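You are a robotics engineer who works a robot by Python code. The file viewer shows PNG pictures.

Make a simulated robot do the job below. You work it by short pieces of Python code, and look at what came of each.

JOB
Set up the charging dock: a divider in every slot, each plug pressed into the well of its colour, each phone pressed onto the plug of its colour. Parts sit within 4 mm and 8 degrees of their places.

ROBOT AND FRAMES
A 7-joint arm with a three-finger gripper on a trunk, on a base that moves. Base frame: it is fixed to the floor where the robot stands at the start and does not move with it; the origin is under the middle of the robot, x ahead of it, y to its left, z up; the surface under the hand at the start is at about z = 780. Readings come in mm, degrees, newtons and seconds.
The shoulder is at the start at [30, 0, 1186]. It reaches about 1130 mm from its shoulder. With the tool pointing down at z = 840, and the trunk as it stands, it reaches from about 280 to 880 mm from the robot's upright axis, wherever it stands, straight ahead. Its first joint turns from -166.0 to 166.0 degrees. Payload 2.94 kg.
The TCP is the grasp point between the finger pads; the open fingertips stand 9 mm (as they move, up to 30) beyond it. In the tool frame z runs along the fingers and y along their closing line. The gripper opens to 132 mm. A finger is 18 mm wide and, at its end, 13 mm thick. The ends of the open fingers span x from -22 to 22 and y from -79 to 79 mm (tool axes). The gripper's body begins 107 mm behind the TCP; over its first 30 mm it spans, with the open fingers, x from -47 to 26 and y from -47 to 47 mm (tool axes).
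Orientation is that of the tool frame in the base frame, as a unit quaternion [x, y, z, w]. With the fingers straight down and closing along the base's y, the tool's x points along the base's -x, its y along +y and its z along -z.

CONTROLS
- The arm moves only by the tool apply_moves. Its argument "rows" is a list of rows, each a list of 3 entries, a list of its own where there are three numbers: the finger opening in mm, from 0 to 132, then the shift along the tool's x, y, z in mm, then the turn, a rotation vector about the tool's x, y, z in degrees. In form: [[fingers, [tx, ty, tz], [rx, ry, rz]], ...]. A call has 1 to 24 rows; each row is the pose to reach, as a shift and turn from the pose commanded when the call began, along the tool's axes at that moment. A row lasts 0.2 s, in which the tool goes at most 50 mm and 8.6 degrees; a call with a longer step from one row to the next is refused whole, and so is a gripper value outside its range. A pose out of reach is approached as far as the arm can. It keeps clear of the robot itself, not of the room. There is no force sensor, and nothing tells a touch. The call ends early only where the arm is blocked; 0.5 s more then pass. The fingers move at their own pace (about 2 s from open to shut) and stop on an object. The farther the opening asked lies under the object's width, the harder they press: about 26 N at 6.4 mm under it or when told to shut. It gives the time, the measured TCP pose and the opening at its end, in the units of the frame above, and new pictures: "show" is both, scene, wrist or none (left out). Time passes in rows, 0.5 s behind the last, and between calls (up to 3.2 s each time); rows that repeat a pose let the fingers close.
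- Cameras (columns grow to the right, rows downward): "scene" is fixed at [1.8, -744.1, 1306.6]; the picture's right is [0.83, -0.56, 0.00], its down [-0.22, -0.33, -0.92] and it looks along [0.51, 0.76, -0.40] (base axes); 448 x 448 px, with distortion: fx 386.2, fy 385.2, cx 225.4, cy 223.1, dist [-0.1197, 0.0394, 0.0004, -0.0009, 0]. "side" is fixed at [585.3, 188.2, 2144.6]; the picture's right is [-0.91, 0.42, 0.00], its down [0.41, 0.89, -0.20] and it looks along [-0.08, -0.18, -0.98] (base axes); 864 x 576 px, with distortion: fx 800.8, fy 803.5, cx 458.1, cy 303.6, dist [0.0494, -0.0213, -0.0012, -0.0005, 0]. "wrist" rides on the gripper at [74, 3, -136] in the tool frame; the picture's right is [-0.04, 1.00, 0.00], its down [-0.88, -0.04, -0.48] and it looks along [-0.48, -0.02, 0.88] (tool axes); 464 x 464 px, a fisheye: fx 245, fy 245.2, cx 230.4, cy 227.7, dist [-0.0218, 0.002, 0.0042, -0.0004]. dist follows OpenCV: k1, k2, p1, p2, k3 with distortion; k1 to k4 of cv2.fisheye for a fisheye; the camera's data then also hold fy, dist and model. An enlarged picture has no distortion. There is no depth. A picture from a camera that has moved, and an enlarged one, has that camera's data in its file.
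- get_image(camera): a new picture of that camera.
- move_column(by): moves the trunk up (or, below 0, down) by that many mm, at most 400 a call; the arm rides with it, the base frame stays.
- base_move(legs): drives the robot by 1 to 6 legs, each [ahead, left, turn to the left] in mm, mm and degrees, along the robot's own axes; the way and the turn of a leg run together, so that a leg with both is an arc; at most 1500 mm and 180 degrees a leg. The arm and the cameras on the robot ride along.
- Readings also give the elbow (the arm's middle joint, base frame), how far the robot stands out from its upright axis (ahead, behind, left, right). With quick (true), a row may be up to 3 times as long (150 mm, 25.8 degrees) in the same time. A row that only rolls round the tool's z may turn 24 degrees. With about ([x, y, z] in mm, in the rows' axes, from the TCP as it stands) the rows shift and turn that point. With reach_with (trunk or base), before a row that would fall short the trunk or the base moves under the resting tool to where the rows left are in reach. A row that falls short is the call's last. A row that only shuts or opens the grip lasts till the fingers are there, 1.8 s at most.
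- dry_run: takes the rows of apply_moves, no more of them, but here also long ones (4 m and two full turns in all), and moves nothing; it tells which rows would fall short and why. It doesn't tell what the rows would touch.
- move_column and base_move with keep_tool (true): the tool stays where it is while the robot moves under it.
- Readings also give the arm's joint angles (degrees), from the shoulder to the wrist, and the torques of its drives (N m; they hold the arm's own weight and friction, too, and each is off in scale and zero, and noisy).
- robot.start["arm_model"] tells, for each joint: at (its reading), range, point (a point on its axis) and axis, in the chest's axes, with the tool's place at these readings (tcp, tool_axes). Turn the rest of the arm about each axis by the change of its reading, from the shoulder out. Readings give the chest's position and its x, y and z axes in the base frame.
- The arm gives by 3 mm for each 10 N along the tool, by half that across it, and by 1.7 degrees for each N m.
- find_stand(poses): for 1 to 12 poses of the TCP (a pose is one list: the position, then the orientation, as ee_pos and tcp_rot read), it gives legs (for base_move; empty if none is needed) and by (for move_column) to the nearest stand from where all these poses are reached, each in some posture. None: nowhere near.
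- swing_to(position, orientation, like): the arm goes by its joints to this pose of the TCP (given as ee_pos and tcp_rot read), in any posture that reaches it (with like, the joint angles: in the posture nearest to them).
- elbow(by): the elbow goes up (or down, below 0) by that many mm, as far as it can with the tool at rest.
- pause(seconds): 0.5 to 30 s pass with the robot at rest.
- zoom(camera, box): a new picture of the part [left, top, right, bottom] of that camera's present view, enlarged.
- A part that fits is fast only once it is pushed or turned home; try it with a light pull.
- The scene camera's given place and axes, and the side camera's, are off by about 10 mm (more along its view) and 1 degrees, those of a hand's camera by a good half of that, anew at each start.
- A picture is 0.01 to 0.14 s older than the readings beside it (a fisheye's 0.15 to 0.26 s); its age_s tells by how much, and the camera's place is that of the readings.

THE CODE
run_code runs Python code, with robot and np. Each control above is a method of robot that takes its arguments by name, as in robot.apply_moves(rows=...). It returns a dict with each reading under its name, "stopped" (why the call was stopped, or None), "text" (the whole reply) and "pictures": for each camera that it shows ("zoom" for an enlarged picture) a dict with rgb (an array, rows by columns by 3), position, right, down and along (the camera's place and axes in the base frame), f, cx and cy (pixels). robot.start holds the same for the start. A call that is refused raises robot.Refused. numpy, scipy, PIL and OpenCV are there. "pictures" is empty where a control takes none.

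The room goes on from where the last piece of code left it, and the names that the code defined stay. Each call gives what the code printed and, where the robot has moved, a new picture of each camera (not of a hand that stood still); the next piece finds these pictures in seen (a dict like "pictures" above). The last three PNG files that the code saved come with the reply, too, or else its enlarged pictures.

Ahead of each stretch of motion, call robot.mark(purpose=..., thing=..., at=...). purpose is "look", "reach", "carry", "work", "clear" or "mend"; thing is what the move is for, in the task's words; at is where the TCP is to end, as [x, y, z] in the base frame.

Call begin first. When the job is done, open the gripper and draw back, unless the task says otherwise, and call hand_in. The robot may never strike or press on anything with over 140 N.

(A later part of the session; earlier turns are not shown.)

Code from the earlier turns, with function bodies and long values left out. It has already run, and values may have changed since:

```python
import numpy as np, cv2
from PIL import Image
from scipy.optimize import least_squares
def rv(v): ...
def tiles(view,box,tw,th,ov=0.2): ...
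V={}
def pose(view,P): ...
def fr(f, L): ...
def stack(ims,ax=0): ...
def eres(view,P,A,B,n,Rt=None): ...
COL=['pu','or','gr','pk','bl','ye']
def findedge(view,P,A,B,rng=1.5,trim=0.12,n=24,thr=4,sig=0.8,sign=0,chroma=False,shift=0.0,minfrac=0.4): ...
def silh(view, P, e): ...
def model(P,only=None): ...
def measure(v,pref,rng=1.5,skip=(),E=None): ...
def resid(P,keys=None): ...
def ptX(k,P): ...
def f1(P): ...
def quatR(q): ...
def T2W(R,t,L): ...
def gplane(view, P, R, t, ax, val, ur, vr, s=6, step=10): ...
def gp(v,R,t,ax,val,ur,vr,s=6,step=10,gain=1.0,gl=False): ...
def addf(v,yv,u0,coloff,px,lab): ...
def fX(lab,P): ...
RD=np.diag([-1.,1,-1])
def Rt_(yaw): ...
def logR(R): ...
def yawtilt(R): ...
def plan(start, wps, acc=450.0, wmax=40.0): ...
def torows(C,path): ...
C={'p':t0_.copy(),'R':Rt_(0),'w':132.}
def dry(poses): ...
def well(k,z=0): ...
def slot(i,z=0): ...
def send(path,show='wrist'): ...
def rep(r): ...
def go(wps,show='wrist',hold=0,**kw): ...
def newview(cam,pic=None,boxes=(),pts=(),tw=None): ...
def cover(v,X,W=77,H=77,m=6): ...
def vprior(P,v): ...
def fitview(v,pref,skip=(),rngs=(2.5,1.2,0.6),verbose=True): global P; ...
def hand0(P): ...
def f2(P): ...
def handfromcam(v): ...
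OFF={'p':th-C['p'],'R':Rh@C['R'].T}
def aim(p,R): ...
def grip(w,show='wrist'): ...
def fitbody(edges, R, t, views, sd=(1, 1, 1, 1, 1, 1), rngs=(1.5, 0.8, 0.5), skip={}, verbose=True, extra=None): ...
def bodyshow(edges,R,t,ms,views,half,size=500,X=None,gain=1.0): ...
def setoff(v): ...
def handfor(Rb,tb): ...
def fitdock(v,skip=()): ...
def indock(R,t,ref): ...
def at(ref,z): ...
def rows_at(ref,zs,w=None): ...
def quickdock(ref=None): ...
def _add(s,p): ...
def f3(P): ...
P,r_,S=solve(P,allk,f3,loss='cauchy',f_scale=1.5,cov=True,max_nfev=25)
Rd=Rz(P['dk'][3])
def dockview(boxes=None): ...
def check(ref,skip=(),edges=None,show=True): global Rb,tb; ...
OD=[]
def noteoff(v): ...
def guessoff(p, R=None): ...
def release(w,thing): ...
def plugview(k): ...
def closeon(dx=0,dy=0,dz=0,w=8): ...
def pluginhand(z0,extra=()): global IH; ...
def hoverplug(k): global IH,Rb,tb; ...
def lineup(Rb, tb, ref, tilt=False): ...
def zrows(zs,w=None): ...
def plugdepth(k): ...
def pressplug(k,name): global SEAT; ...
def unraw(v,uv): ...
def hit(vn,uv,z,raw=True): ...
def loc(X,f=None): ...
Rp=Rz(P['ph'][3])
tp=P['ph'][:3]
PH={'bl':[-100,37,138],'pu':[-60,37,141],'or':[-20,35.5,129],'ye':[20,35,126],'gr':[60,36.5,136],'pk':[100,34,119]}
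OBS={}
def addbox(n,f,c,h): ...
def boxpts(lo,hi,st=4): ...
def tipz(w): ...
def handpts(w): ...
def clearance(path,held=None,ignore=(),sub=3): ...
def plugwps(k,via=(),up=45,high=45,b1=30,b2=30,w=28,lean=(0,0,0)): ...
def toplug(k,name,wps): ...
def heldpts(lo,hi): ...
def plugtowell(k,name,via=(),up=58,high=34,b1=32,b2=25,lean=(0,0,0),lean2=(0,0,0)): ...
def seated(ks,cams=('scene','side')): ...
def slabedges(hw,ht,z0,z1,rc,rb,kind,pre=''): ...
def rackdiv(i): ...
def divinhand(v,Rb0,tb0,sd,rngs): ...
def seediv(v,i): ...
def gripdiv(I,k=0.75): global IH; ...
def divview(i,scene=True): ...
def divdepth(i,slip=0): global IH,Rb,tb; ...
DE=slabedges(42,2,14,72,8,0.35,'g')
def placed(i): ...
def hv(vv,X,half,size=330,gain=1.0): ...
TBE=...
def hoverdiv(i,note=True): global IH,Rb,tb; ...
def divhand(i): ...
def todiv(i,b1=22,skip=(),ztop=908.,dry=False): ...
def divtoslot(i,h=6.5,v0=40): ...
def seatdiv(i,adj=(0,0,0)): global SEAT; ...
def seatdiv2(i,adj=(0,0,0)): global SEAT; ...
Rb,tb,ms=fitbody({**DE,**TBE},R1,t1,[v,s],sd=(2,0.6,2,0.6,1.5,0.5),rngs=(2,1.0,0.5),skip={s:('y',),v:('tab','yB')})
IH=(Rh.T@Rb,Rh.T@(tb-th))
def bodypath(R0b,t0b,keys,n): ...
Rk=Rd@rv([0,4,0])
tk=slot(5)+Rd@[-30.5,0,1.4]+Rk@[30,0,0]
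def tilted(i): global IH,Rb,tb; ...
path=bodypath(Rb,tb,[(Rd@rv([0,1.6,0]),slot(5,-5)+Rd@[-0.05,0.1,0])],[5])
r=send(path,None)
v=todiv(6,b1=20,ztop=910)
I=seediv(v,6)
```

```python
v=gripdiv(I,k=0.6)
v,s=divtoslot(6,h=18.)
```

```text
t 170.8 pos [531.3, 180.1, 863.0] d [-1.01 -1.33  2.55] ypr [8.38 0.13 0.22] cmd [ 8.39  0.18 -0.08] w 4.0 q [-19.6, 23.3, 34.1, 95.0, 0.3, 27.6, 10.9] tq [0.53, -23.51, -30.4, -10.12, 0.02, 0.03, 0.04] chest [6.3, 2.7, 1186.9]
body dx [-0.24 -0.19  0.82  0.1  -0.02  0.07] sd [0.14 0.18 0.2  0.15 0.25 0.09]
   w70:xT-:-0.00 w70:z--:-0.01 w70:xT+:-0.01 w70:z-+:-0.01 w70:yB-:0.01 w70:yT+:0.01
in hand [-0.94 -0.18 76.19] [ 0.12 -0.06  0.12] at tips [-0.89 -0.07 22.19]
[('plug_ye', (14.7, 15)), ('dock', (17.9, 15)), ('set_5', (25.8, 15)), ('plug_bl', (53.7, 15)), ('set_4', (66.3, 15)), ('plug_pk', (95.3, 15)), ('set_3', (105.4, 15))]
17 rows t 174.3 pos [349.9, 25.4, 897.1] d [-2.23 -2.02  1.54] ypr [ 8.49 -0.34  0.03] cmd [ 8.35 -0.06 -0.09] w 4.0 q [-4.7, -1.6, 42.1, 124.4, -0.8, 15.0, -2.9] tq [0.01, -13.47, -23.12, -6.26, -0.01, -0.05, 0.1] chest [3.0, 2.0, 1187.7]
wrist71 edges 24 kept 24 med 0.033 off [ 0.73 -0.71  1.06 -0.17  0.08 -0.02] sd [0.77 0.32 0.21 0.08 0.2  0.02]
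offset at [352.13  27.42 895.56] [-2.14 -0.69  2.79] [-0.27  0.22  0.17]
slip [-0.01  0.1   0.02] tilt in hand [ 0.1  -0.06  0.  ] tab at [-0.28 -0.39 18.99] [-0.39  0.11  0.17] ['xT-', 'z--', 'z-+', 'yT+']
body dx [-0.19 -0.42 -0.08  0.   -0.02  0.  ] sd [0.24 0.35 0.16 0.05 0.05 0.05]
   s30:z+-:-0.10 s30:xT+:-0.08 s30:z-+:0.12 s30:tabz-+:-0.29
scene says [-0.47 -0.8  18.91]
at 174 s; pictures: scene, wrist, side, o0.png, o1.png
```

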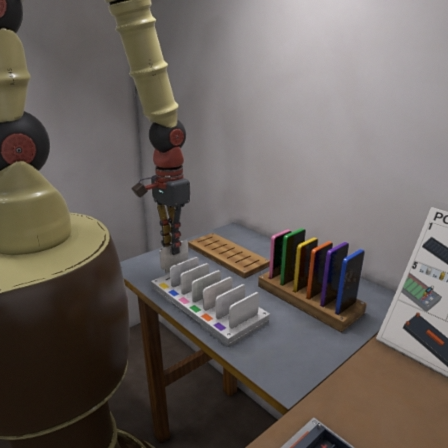

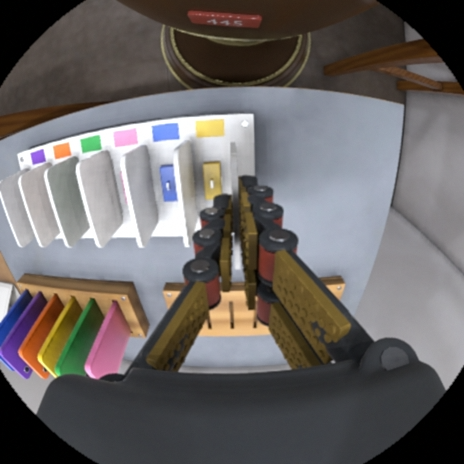

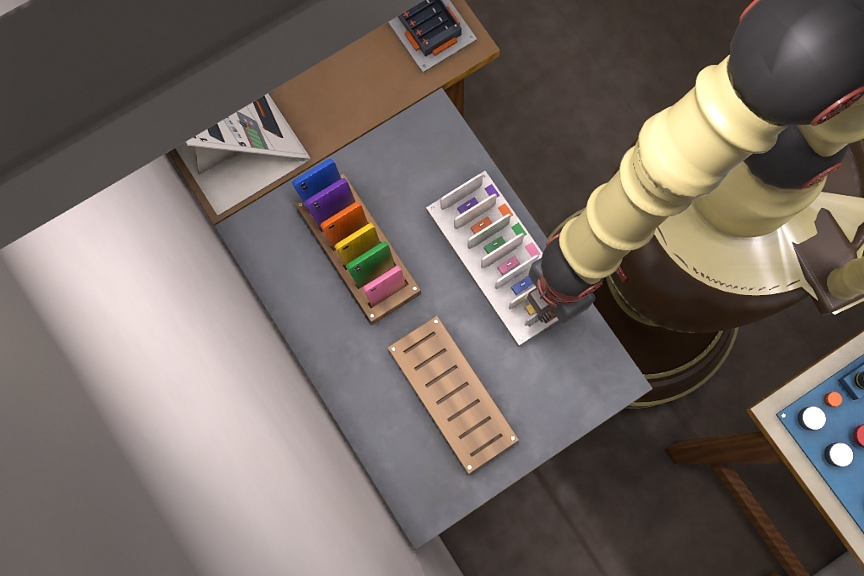

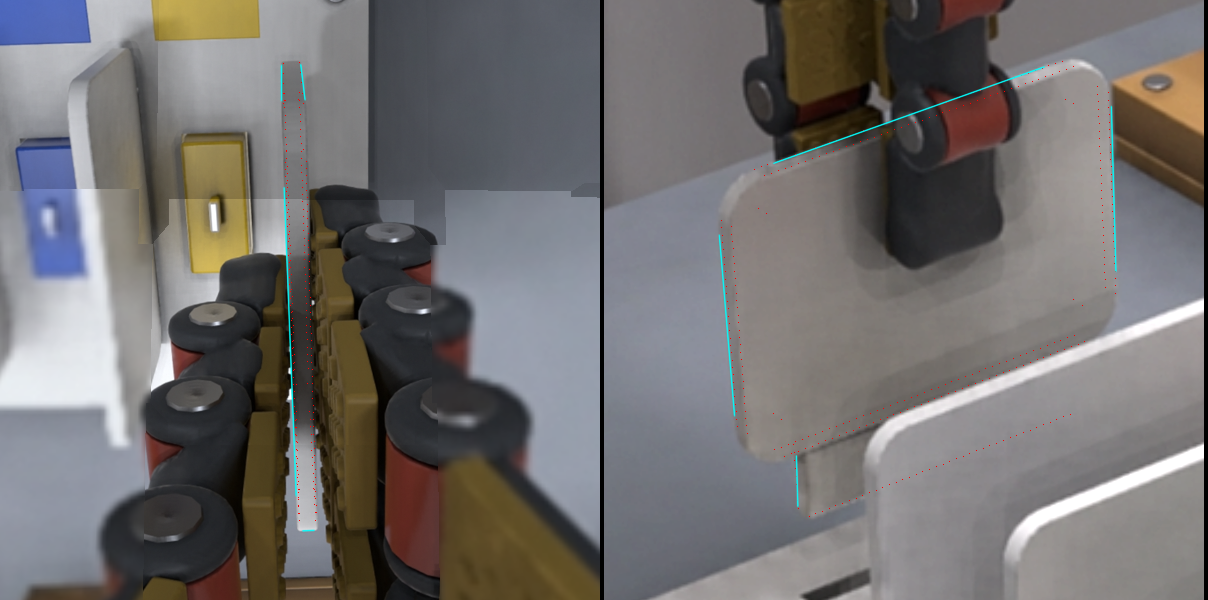

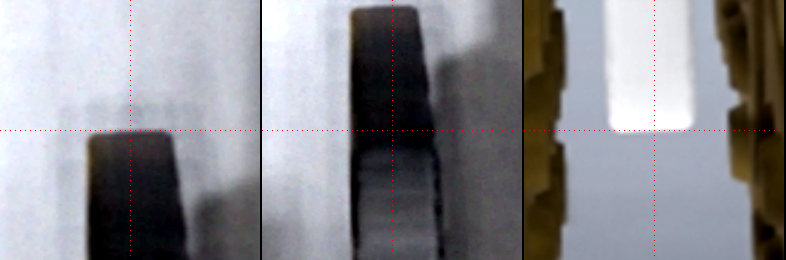

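```python
i=6
SEAT=lineup(Rb,tb,slot(i)+Rd@[-0.05,-0.1,0])
robot.mark(purpose='carry',thing='divider',at=[float(x) for x in SEAT[0]+OFF['p']-[0,0,14]])
r=send(zrows([17,12,7,3.5,1.2,-0.6,-2.3,-3.6]),None); d=divhand(i)
if d[2]<-1.8:
    r=send(zrows([-7,-11.5,-15,-17,-17.5]),None); rep(r); d=divhand(i)
```

```text
wrist72 edges 24 kept 24 med 0.02 off [ 1.09 -1.06 -0.59 -0.19  0.04 -0.07] sd [0.95 0.32 0.2  0.09 0.27 0.01]
by the hand [ 0.42 -0.13 -3.53] [-0.39  0.08  0.16] cmd z -3.6000000000000227
seen [ 0.42 -0.17 -3.54] [-0.45  0.08  0.14] ['xT-', 'z--', 'z-+', 'yT+']
t 177.4 pos [352.0, 27.2, 864.9] d [-0.31 -0.54  5.83] ypr [ 8.49 -0.33  0.14] cmd [ 8.18 -0.06 -0.09] w 4.0 q [-4.7, 2.5, 45.1, 121.7, -1.1, 10.8, -2.6] tq [0.1, -11.91, -20.24, -5.31, 0.09, -0.44, 0.05] chest [3.5, 1.9, 1187.1]
wrist73 edges 24 kept 24 med 0.038 off [ 0.24 -0.4  -0.51 -0.2  -0.1  -0.  ] sd [0.71 0.24 0.21 0.07 0.21 0.02]
by the hand [ -0.08  -0.34 -13.86] [-0.35  0.16  0.2 ] cmd z -17.5
seen [ -0.08  -0.32 -13.85] [-0.34  0.16  0.26] ['xT-', 'z--', 'xT+', 'z-+', 'yT+']
at 177 s; pictures: scene, wrist, side, o1.png
```

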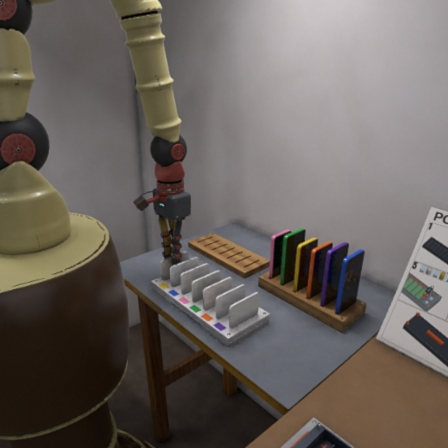

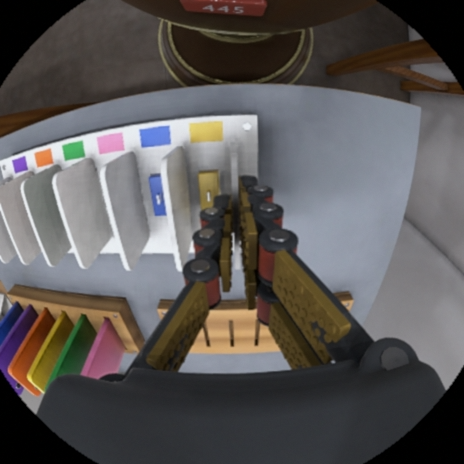

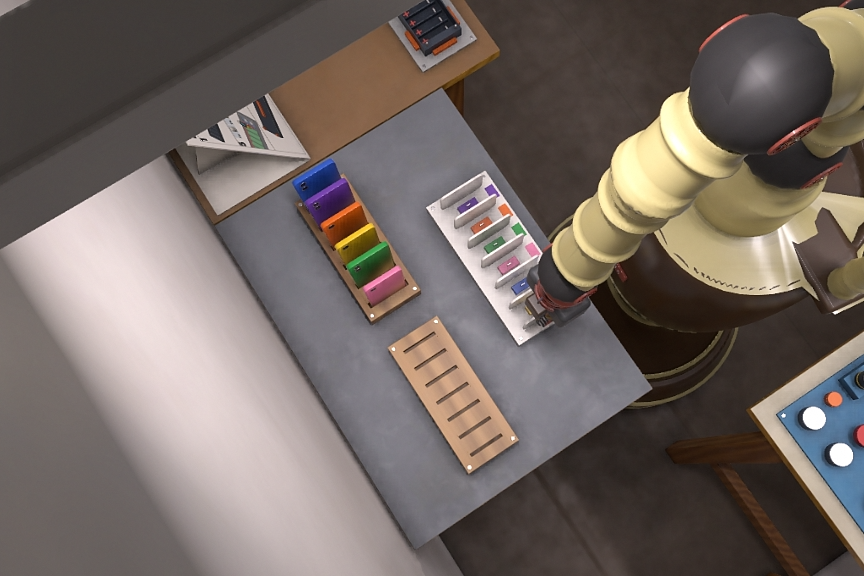

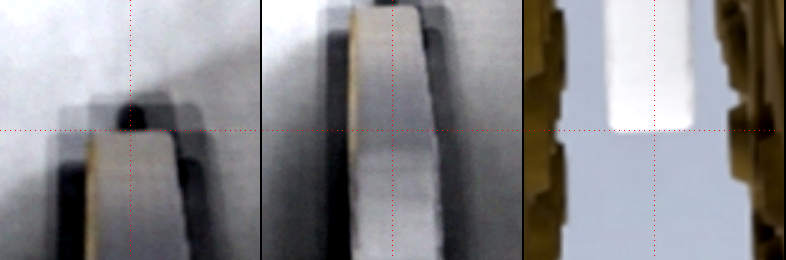

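```python
placed(6)
def measedges(E,R,t,views,rng,skip={},minfrac=0.25):
    ms=[]
    for v in views:
        Rc,tc=pose(V[v],P)
        for k,(A,B,n1,n2,rr,kind) in E.items():
            if k.startswith(tuple(skip.get(v,()))): continue
            e=(R@A+t,R@B+t,R@n1,R@n2); s=silh(V[v],P,e)
            if not s: continue
            kw=dict(chroma=True,thr=2.0) if kind=='c' else dict(thr=2.0)
            m=findedge(V[v],P,e[0],e[1],rng,shift=s*rr,n=40,trim=0.04,minfrac=minfrac,**kw)
            if m: m.update(s=s,v=v,k=k,Rt=(Rc,tc)); ms.append(m)
    return ms
def edgeres(E,R,t,ms): return np.array([(eres(None,None,R@E[m['k']][0]+t,R@E[m['k']][1]+t,m['n'],m['Rt'])*m['s']-E[m['k']][4]) for m in ms])
RCP,RBP=9.,0.9
def phE(hw,ht,L,rc=None,rb=None): return slabedges(hw,ht,0,L,rc or RCP,rb or RBP,'g')
PHF={}
ims=[]
for k,(y,hw,top) in PH.items():
    x=np.array([0,y,top,hw,4.4,0,0.])  # x,y,top,hw,ht,lean,yaw
    x0=x.copy()
    def mk(x):
        R=Rp@rv([x[5],0,x[6]]); return phE(x[3],x[4],x[2]-3),R,fr(P['ph'],[x[0],x[1],3])
    for rng in(2.0,1.0,0.6):
        E,R,t=mk(x); ms=measedges(E,R,t,['scene0','side0','wrist0'],rng,skip={v:('xB','yB') for v in V})
        f=lambda x: np.r_[(edgeres(*mk(x),ms)/np.array([np.hypot(0.3*m['px'],0.08) for m in ms])[:,None]).ravel(),(x-x0)/[1,1,3,2,0.6,0.3,0.3]]
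        r=least_squares(f,x,loss='cauchy',f_scale=1.5); x=r.x
    PHF[k]=x; E,R,t=mk(x); e=edgeres(E,R,t,ms).mean(1)
    print(k,x,np.sqrt(np.diag(np.linalg.inv(r.jac.T@r.jac)))); print('   ',' '.join(f"{m['v'][:2]}:{m['k']}:{q:.2f}" for m,q in zip(ms,e)))
    if k in('pk','bl'): ims.append(bodyshow(E,R,t,ms,['scene0','side0','wrist0'],75,500,t+[0,0,75]))
Image.fromarray(stack(ims)).save('o0.png')
```

```text
bl [ -0.03 -99.91 136.93  37.35   4.23   0.01  -0.08] [0.06 0.13 0.09 0.06 0.1  0.07 0.13]
    sc:z+-:-0.03 sc:xT+:-0.12 sc:z-+:0.12 sc:yT+:0.03 si:xT-:0.01 si:z+-:-0.07 si:z-+:-0.00 si:yT-:-0.10 wr:xT-:-0.02 wr:z--:0.24 wr:yT+:0.50
pu [  0.17 -60.59 139.69  37.53   4.49  -0.21  -0.49] [0.05 0.15 0.1  0.05 0.09 0.08 0.15]
    sc:z+-:0.19 sc:xT+:-0.02 sc:z-+:0.04 sc:yT+:0.04 si:xT-:-0.27 si:z+-:-0.02 si:z-+:-0.01 si:yT-:-0.04 wr:xT-:0.09 wr:z--:0.29 wr:z++:-0.21 wr:yT+:0.13
or [ -0.06 -19.96 127.04  35.77   4.27  -0.    -0.1 ] [0.07 0.23 0.12 0.07 0.15 0.14 0.18]
    sc:xT+:-0.15 sc:z-+:0.12 sc:yT+:0.05 si:xT-:-0.06 si:z+-:-0.02 si:z-+:0.07 si:yT-:-0.14 wr:xT-:0.11 wr:z--:0.37
ye [ -0.07  20.14 123.1   34.8    4.21   0.06  -0.01] [0.06 0.22 0.12 0.06 0.14 0.14 0.17]
    sc:xT+:-0.15 sc:z-+:0.16 sc:yT+:0.07 si:xT-:-0.05 si:z+-:-0.03 si:z-+:-0.01 si:yT-:-0.08 wr:xT-:0.08 wr:z--:0.28
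gr [  0.02  60.09 132.86  36.79   4.36   0.01  -0.06] [0.12 0.2  0.14 0.11 0.14 0.1  0.22]
    sc:xT+:-0.25 sc:z-+:0.03 sc:yT+:-0.00 si:xT-:-0.11 si:z+-:-0.03 si:z-+:0.03 si:yT-:-0.07 wr:xT-:0.21 wr:z--:0.34
pk [ -0.15 100.19 117.29  33.69   4.4    0.59  -0.06] [0.05 0.28 0.13 0.06 0.19 0.19 0.25]
    sc:xT+:-0.05 sc:z-+:0.19 sc:yT+:0.06 si:z+-:-0.02 si:z-+:0.07 si:yT-:-0.06 wr:z--:-0.01 wr:z++:-0.15
at 177 s; pictures: o0.png
```

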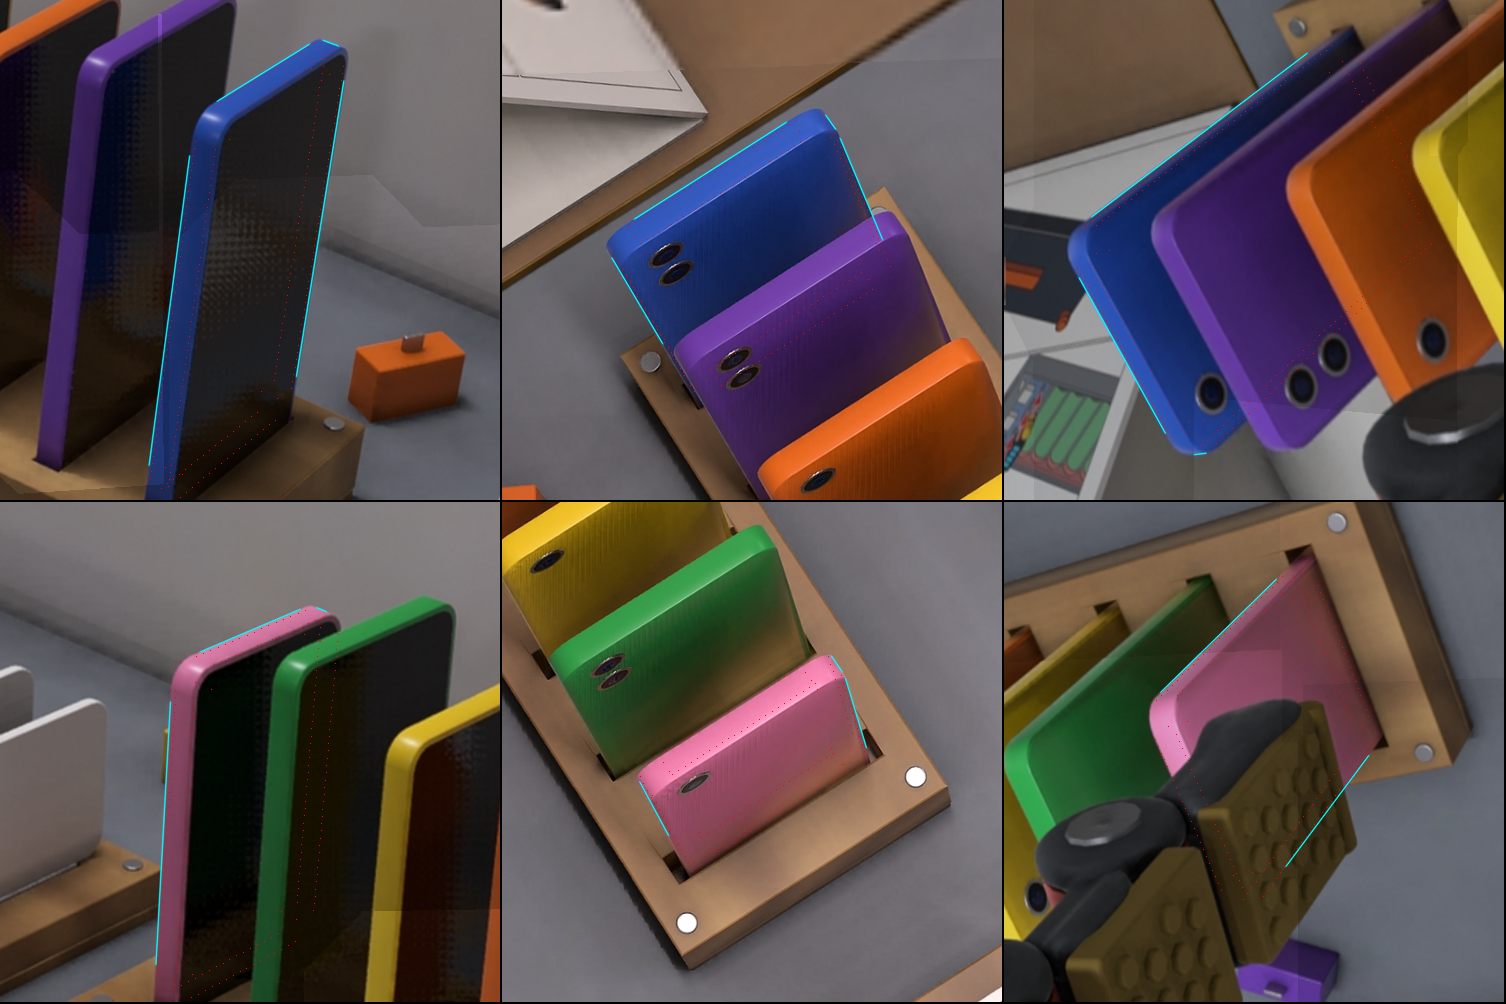

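```python
PHN={'pk':'pink','gr':'green','ye':'yellow','or':'orange','pu':'purple','bl':'blue'}
PHD={k:dict(y=PH[k][0],hw=PHF[k][3],top=PHF[k][2],ht=4.4) for k in PH}
SLOTD=24.; PG=38.
def rackphone(k): return fr(P['ph'],[0,PHD[k]['y'],-SLOTD])   # middle of the underside
def PL(k): return PHD[k]['top']+SLOTD
PBOX=[[195,110,272,187],[195,170,272,247],[195,230,272,307]]
def tophone(k,zs=None,b1=25,w=19,skip=(),dry=False,margin=16):
    R=Rt_(P['ph'][3]); top=tp[2]+PHD[k]['top']; tgt=np.r_[rackphone(k)[:2],top-PG+28.3]; guessoff(tgt,R); a=aim(tgt,R)
    ztop=max(tp[2]+PHD[j]['top'] for j in PH if 'phone_'+j in OBS and PHD[j]['y']>=PHD[k]['y'])+29+margin
    wps=[dict(p=np.r_[C['p'][:2],zs or ztop],w=w,b=b1),dict(p=np.r_[a['p'][:2],ztop+6],R=a['R'],w=w,b=24),dict(**a,v=90)]
    path=plan((C['p'],C['R'],C['w']),wps); cl=clearance(path,ignore=skip); print(len(path),cl); assert cl[0][1][0]>2.5
    if dry: return
    robot.mark(purpose='reach',thing=PHN[k]+' phone',at=[float(x) for x in tgt])
    go(wps,show=None)
    return newview('wrist',None,boxes=PBOX)
def phinhand(v,k,R0b,t0b,sd,rngs,skip=('yB',),show=True):
    Rh,th=handfromcam(v); d=PHD[k]; E=phE(d['hw'],d['ht'],PL(k))
    if 'rack' in skip:
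        for n in E:
            if n[0]=='z': A=E[n][0].copy(); A[2]=SLOTD+3; E[n]=(A,)+E[n][1:]
    Rb,tb,ms=fitbody(E,Rh@R0b,th+Rh@t0b,[v],sd=sd,rngs=rngs,skip={v:skip})
    if show: Image.fromarray(bodyshow(E,Rb,tb,ms,[v],52,800,tb+Rb@[-2,0,PL(k)-8])).save('o0.png')
    I=(Rh.T@Rb,Rh.T@(tb-th)); print('in hand',I[1],logR(I[0]@RD),'at tips',I[1]+I[0]@[0,0,PL(k)-PG]); return I
def seephone(v,k):
    c=V[v].C; Rh,th=OFF['R']@c['R'],c['p']+OFF['p']
    I=phinhand(v,k,Rh.T@Rp,Rh.T@(rackphone(k)-th),(2,2,1,0.25,0.25,0.4),(2.0,1,0.5),skip=('yB','xB','rack'))
    Rh=Rp@I[0].T; th=rackphone(k)-Rh@I[1]; print('offset',th-c['p'],logR(Rh@c['R'].T)); return I
release(16,'divider')
v=tophone('pk',zs=945,b1=45); I=seephone(v,'pk')
```

```text
17 [('phone_pk', (4.2, 13)), ('phone_gr', (4.9, 16)), ('set_6', (5.5, 0)), ('set_5', (10.9, 1)), ('plug_ye', (21.0, 0)), ('dock', (29.0, 0)), ('plug_bl', (39.7, 0))]
17 rows t 183.1 pos [575.7, -118.2, 916.7] d [-0.94 -0.73  2.21] ypr [ 7.91 -0.02 -0.23] cmd [ 8.26 -0.09 -0.21] w 18.8 q [12.4, 21.7, 29.6, 94.1, 0.2, 34.1, -20.6] tq [-0.4, -23.23, -31.36, -12.0, -0.01, -0.04, 0.13] chest [5.0, -1.1, 1187.6]
body dx [ 0.23  0.37 -0.1  -0.03 -0.11  0.23] sd [0.79 0.47 0.78 0.19 0.27 0.2 ]
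   w74:xT-:-0.07 w74:z--:-0.04 w74:xT+:-0.04 w74:z-+:0.08 w74:yT+:0.00
in hand [ -0.23   0.37 131.69] [ 0.03 -0.11 -0.23] at tips [-0.03  0.43 28.4 ]
offset [-2.33 -1.28  1.65] [ 0.07  0.33 -0.12]
at 183 s; pictures: scene, wrist, side, o0.png
```

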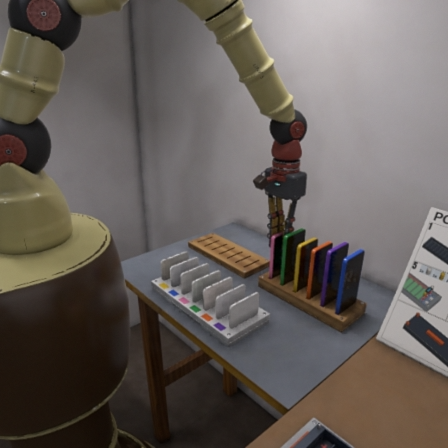

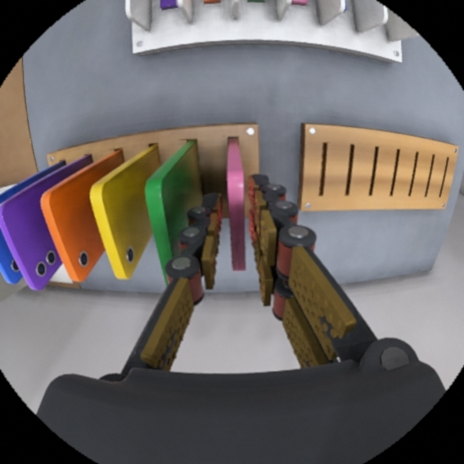

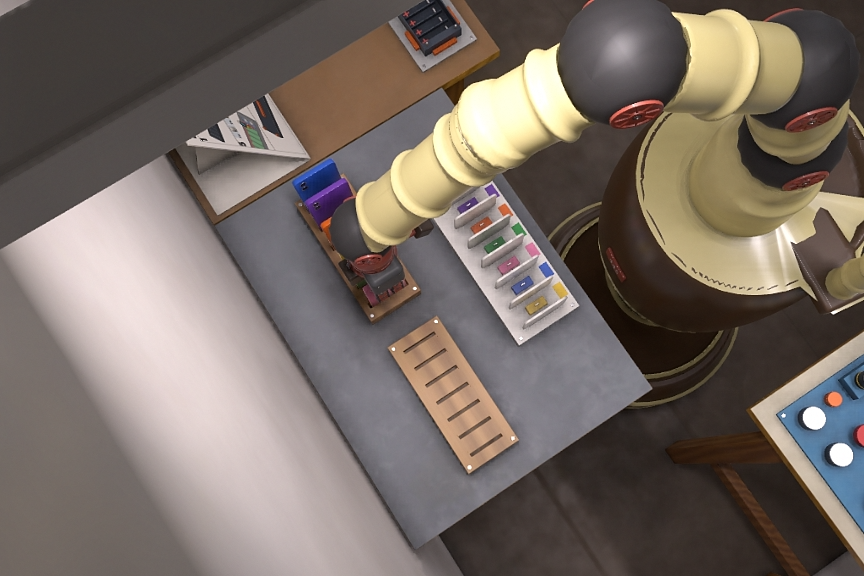

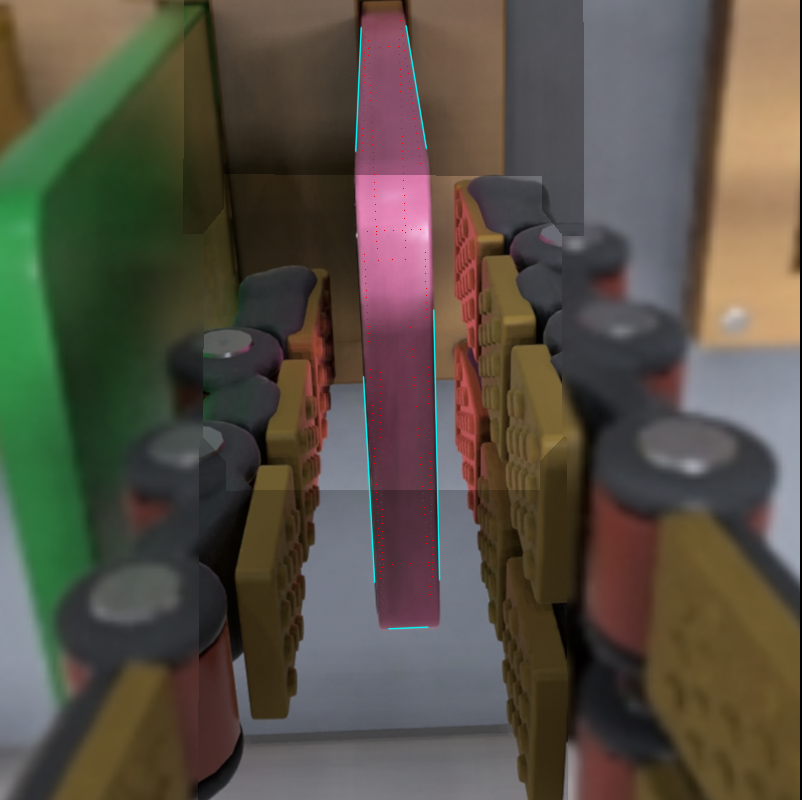

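```python
def gripphone(I,k,kk=0.6):
    global IH
    dy=(I[1]+I[0]@[0,0,PL(k)-PG])[1]*kk
    r=closeon(0,dy if abs(dy)>0.4 else 0,0,w=0); assert 6<r['width']<10.5
    v=newview('wrist',None,boxes=PBOX)
    IH=phinhand(v,k,I[0],I[1]*[1,0,1],(0.6,0.6,0.6,1,0.15,0.6),(1.5,0.8,0.5),skip=('yB','xB','rack')); return v
def dk2w(x,y,z): return np.r_[fr(P['dk'],[x,y,0])[:2],z]
def phonewps(k,h):
    R=Rt_(P['dk'][3]); tgt=well(k,14+h)-R@(IH[1]*[1,0.3,1]); guessoff(tgt,R); a=aim(tgt,R)
    c0=C['p'].copy(); zc=c0[2]+94   # underside about 18 mm over the dividers' tops
    l0=Rd.T@(c0-P['dk'][:3]); l1=Rd.T@(a['p']-P['dk'][:3])
    return a,tgt,c0,zc,l0,l1
def phonecarry(k,wps,tgt,h,dry=False,lim=3.0):
    d=PHD[k]; path=plan((C['p'],C['R'],C['w']),wps)
    cl=clearance(path,held=(heldpts([-d['hw'],-4.5,0],[d['hw'],4.5,PL(k)]),9),ignore=('phone_'+k,'phrack','table')); print(len(path),cl); assert cl[0][1][0]>lim
    if dry: print(np.array([Rd.T@(q[0]+OFF['p']+q[1]@IH[1]-P['dk'][:3]) for q in path]).round(0).T); return
    robot.mark(purpose='carry',thing=PHN[k]+' phone',at=[float(x) for x in tgt-[0,0,h+6]])
    go(wps,show=None,hold=1); OBS.pop('phone_'+k)
v=gripphone(I,'pk')
a,tgt,c0,zc,l0,l1=phonewps('pk',14)
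wps=[dict(p=c0+[0,0,20],v=45,b=3),dict(p=np.r_[c0[:2],zc+6],b=38),dict(p=np.r_[a['p'][:2],zc+6],R=a['R'],b=32),dict(p=a['p']+[0,0,6],v=130,b=3),dict(**a,v=24)]
phonecarry('pk',wps,tgt,14,dry=True)
```

```text
t 184.1 pos [575.3, -118.3, 917.1] d [-1.34 -0.83  2.61] ypr [8.26 0.   0.  ] cmd [ 8.26 -0.09 -0.21] w 8.7 q [12.4, 21.7, 29.6, 94.0, 0.0, 34.3, -20.6] tq [-0.26, -22.43, -30.8, -11.74, 0.07, -0.07, 0.06] chest [4.7, -1.1, 1187.7]
body dx [ 0.32 -0.01  0.13  0.08 -0.   -0.33] sd [0.45 0.29 0.51 0.12 0.14 0.22]
   w75:xT-:-0.09 w75:z--:-0.05 w75:xT+:-0.09 w75:z-+:0.09 w75:yT+:0.01
in hand [ -0.55  -0.01 131.56] [-0.05 -0.11  0.1 ] at tips [-0.36 -0.1  28.26]
18 [('phone_gr', (9.7, 0)), ('set_3', (13.4, 13)), ('set_4', (14.4, 17)), ('plug_pk', (19.9, 17)), ('dock', (27.9, 17)), ('plug_gr', (35.5, 17)), ('plug_bl', (35.7, 17))]
[[201. 201. 201. 201. 201. 198. 188. 167. 133.  93.  53.  23.   7.   1.   0.   0.   0.   0.]
 [-50. -50. -50. -50. -50. -49. -46. -38. -26. -12.   2.  13.  19.  21.  21.  21.  21.  21.]
 [-17. -11.  -2.   9.  30.  55.  73.  81.  82.  82.  82.  80.  71.  55.  40.  33.  29.  28.]]
at 184 s; pictures: scene, wrist, side, o0.png
```

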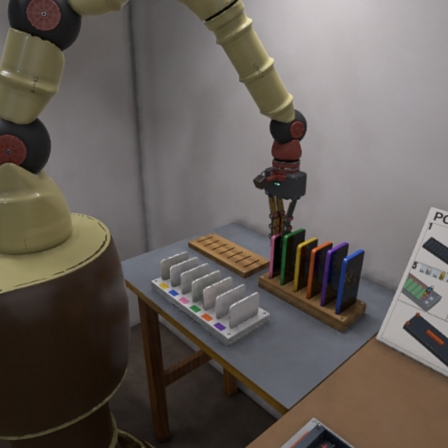

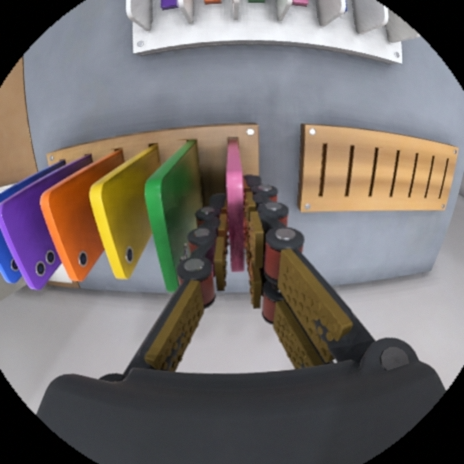

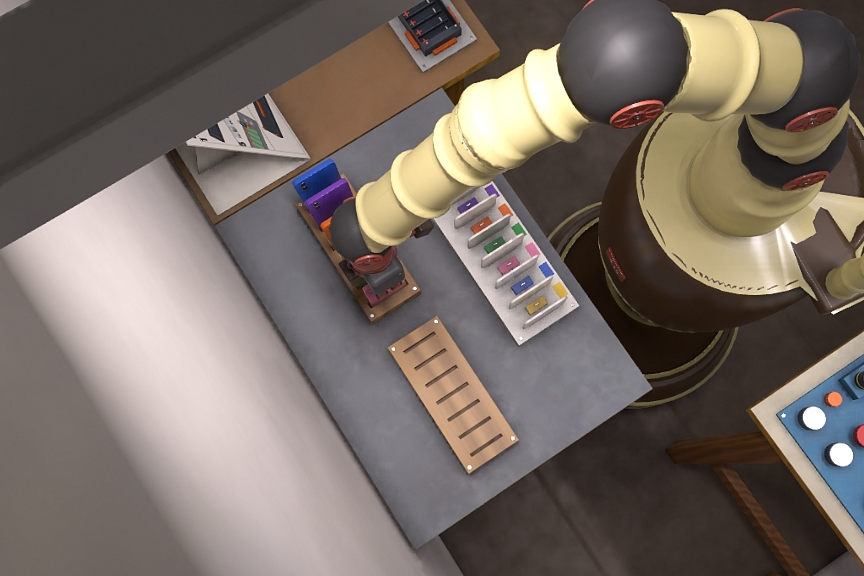

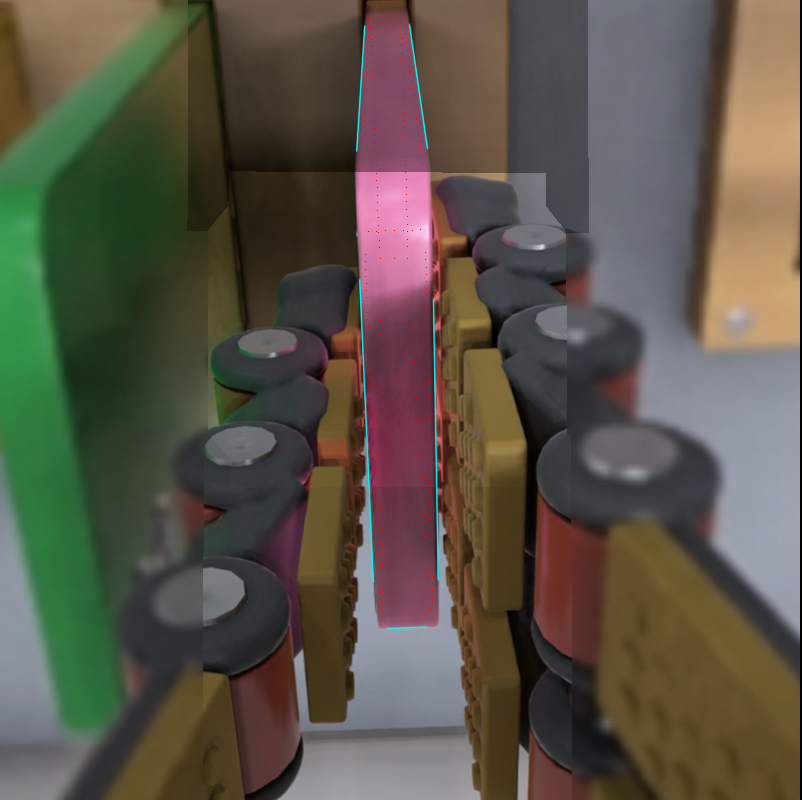

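```python
phonecarry('pk',wps,tgt,14)
def phviews(k):
    v=newview('wrist',None,boxes=PBOX+[[105,95,215,172],[255,95,365,172],[195,75,272,152]])
    fitdock(v,skip=('well','slot'))
    s=newview('scene',None,pts=[[well(k,5)+Rd@[-42,0,0],well(k,190)+Rd@[-42,0,0],well(k,190)+Rd@[42,0,0],well(k,50)+Rd@[42,0,0]]])
    return v,s
v,s=phviews('pk'); Rh,th=setoff(v); print('offset',OFF['p'],logR(OFF['R']))
k='pk'; E=phE(PHD[k]['hw'],PHD[k]['ht'],PL(k)); Rb,tb=Rh@IH[0],th+Rh@IH[1]; print(indock(Rb,tb,well(k,14)))
Image.fromarray(stack([bodyshow(E,Rb,tb,[],[v],60,750,tb+Rb@[-8,0,PL(k)-8]),bodyshow(E,Rb,tb,[],[s],90,750,tb+Rb@[0,0,65],gain=1.3)],1)).save('o0.png')
Image.fromarray(stack([bodyshow(E,Rb,tb,[],[v],14,600,tb+Rb@[-34,0,10]),bodyshow(E,Rb,tb,[],[s],25,600,tb+Rb@[-30,0,0],gain=1.5)],1)).save('o1.png')
```

```text
18 [('phone_gr', (9.7, 0)), ('set_3', (13.4, 13)), ('set_4', (14.4, 17)), ('plug_pk', (19.9, 17)), ('dock', (27.9, 17)), ('plug_gr', (35.5, 17)), ('plug_bl', (35.7, 17))]
19 rows t 188.1 pos [367.7, -77.7, 962.1] d [-0.2  -1.51  1.62] ypr [ 8.26  0.11 -0.12] cmd [ 8.23 -0.09 -0.14] w 8.7 q [13.2, -6.4, 36.0, 124.2, 0.2, 25.9, -21.6] tq [-0.14, -12.88, -24.56, -9.87, -0.07, -0.05, 0.08] chest [3.9, 0.5, 1188.0]
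wrist76 edges 26 kept 26 med 0.017 off [ 0.99 -1.67  0.05 -0.02  0.04 -0.1 ] sd [1.09 0.34 0.11 0.06 0.21 0.01]
offset [-2.7  -1.07  2.64] [0.16 0.09 0.07]
(array([-0.31,  0.15, 14.42]), array([ 0.13, -0.18, -0.14]))
at 188 s; pictures: scene, wrist, side, o0.png, o1.png
```

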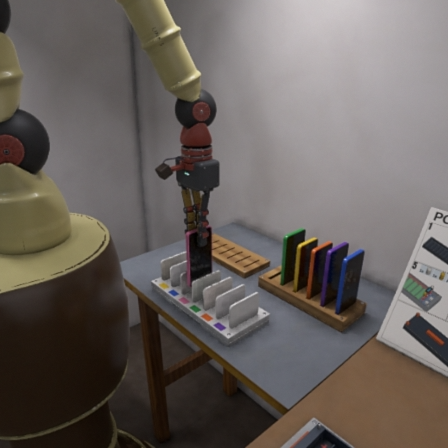

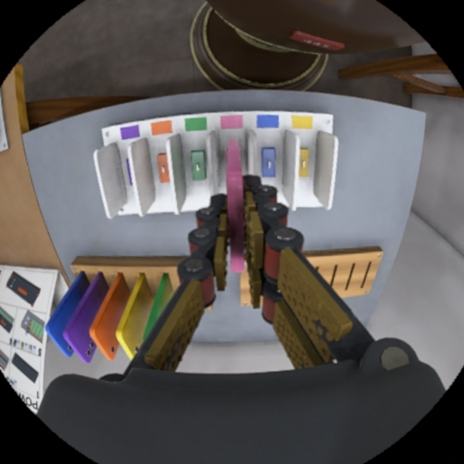

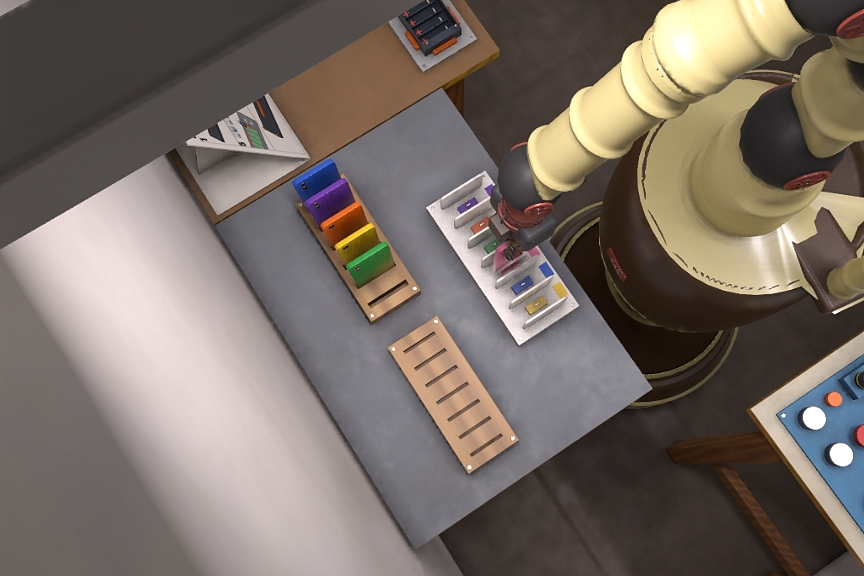

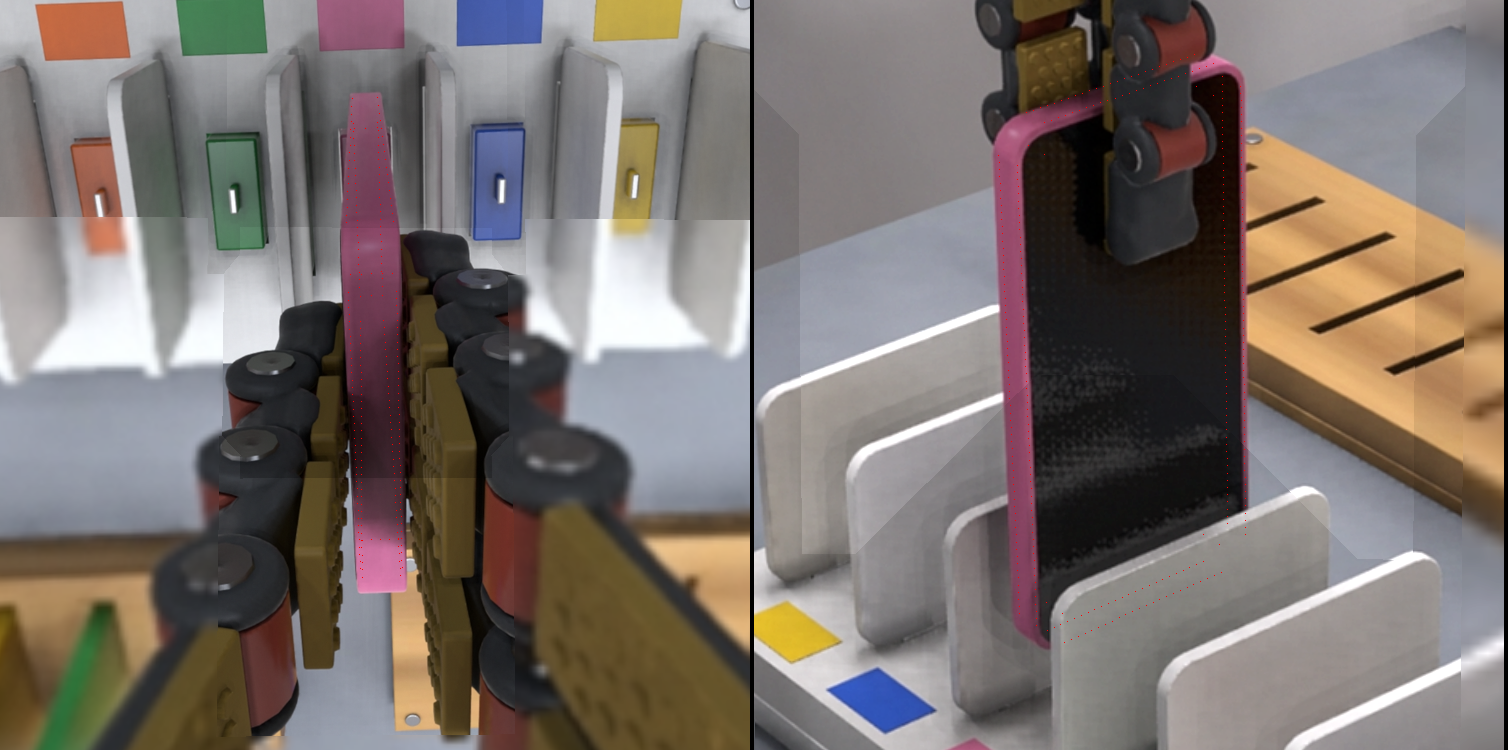

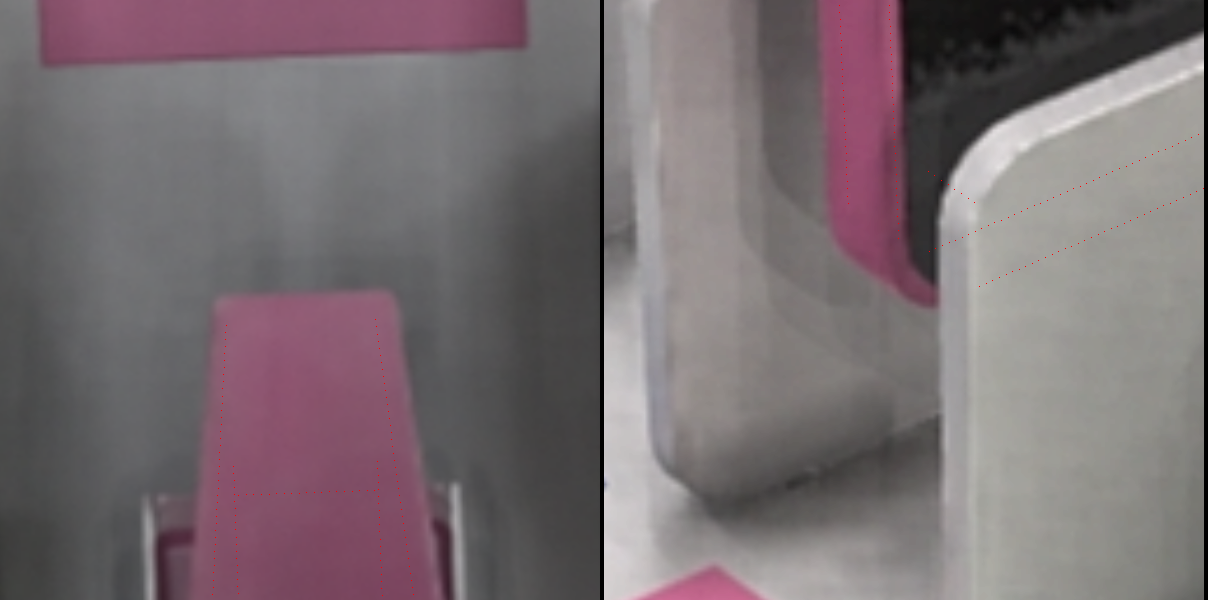

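```python
def fitphone(k,v,s,Rb,tb,free=True,rngs=(1.2,0.7,0.5),sdp=(0.8,0.8,0.8,0.4,0.3,0.4),lag=0.25):
    d=PHD[k]; L0=PL(k); top0=tb+Rb@[0,0,L0]
    # x: shift of the top middle (3), turn (3), hw, ht, length, corner radius, scene-time shift (3)
    x0=np.r_[np.zeros(6),d['hw'],d['ht'],L0,d.get('rc',RCP),0,0,0]; x=x0.copy()
    sd=np.r_[sdp,0.15 if free else 0.02,0.15 if free else 0.02,2 if free else 0.05,1.0 if free else 0.05,lag,lag,lag*1.5]
    def mk(x,sc=False):
        R=Rb@rv(x[3:6]); return phE(x[6],x[7],x[8],x[9]),R,top0+Rb@x[:3]-R@[0,0,x[8]]+(x[10:13] if sc else 0)
    for rng in rngs:
        mw=measedges(*mk(x),[v],rng); mc=measedges(*mk(x,True),[s],rng*1.2,skip={s:('xB','yB+')})
        def f(x):
            r=[(edgeres(*mk(x),mw)/np.array([np.hypot(0.3*m['px'],0.05) for m in mw])[:,None]).ravel()]
            if mc: r.append((edgeres(*mk(x,True),mc)/np.array([np.hypot(0.3*m['px'],0.08) for m in mc])[:,None]).ravel())
            return np.r_[np.concatenate(r),(x-x0)/sd]
        r=least_squares(f,x,loss='cauchy',f_scale=1.5); x=r.x
    E,R,t=mk(x); print('fit',x[:6],'hw,ht,L,rc',x[6:10],'scene shift',Rd.T@x[10:13])
    print('   ',' '.join(f"{m['v'][0]}:{m['k']}:{q:.2f}" for m,q in list(zip(mw,edgeres(E,R,t,mw).mean(1)))+(list(zip(mc,edgeres(*mk(x,True),mc).mean(1))) if mc else [])))
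    cov=np.linalg.inv(r.jac.T@r.jac); J=np.array([(mk(x+1e-3*e)[2]-t)/1e-3 for e in np.eye(13)]).T; print('    sd of underside',np.sqrt(np.diag(J@cov@J.T)),'underside at',*indock(R,t,well(k,14)))
    Image.fromarray(stack([bodyshow(E,R,t,mw,[v],60,650,t+R@[-8,0,x[8]-8]),bodyshow(E,R,t,mc,[s],85,650,t+R@[0,0,70],gain=1.3)],1)).save('o0.png')
    return R,t,x
tiles(V[v],[105,170,365,247],77,77)
fitdock(v,skip=('well','slot')); Rh,th=setoff(v); print('offset',OFF['p'],logR(OFF['R']))
Rb,tb,x=fitphone('pk',v,s,Rh@IH[0],th+Rh@IH[1])
print('in hand',Rh.T@(tb-th),logR(Rh.T@Rb@RD))
Image.fromarray(gp(s,Rb@np.diag([1,-1,-1.]),tb,1,4.4,(-50,45),(-150,15),6,5,gain=1.5,gl=True)).save('o1.png')
# tongues, from the top camera and this wrist picture
dd=newview('side',None,pts=[[well(j,14) for j in COL]])
Image.fromarray(stack([stack([gp(vv,Rd,well(j),2,14,(-7,7),(-5,5),16,1,gain=1.0,gl=False) for j in COL],1) for vv in (dd,v)])).save('o2.png')
```

```text
wrist76 edges 26 kept 26 med 0.015 off [ 1.09 -1.64  0.05 -0.03  0.06 -0.1 ] sd [0.36 0.24 0.09 0.04 0.07 0.01]
offset [-2.64 -1.06  2.62] [0.15 0.11 0.07]
fit [-0.08 -0.03 -0.73 -0.    0.11 -0.1 ] hw,ht,L,rc [ 33.79   4.37 139.27   7.29] scene shift [-0.34  0.08 -0.33]
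    w:xT-:-0.01 w:z--:-0.03 w:xT+:-0.01 w:z-+:-0.00 w:yB-:-0.01 w:yT+:0.00 s:xT+:-0.03 s:z-+:0.06 s:yB-:-0.00 s:yT+:0.02
    sd of underside [0.19 0.12 0.55] underside at [-0.65  0.11 15.7 ] [ 0.12 -0.05 -0.24]
in hand [ -0.2   -0.05 130.26] [-0.05  0.    0.19]
at 188 s; pictures: o0.png, o1.png, o2.png
```

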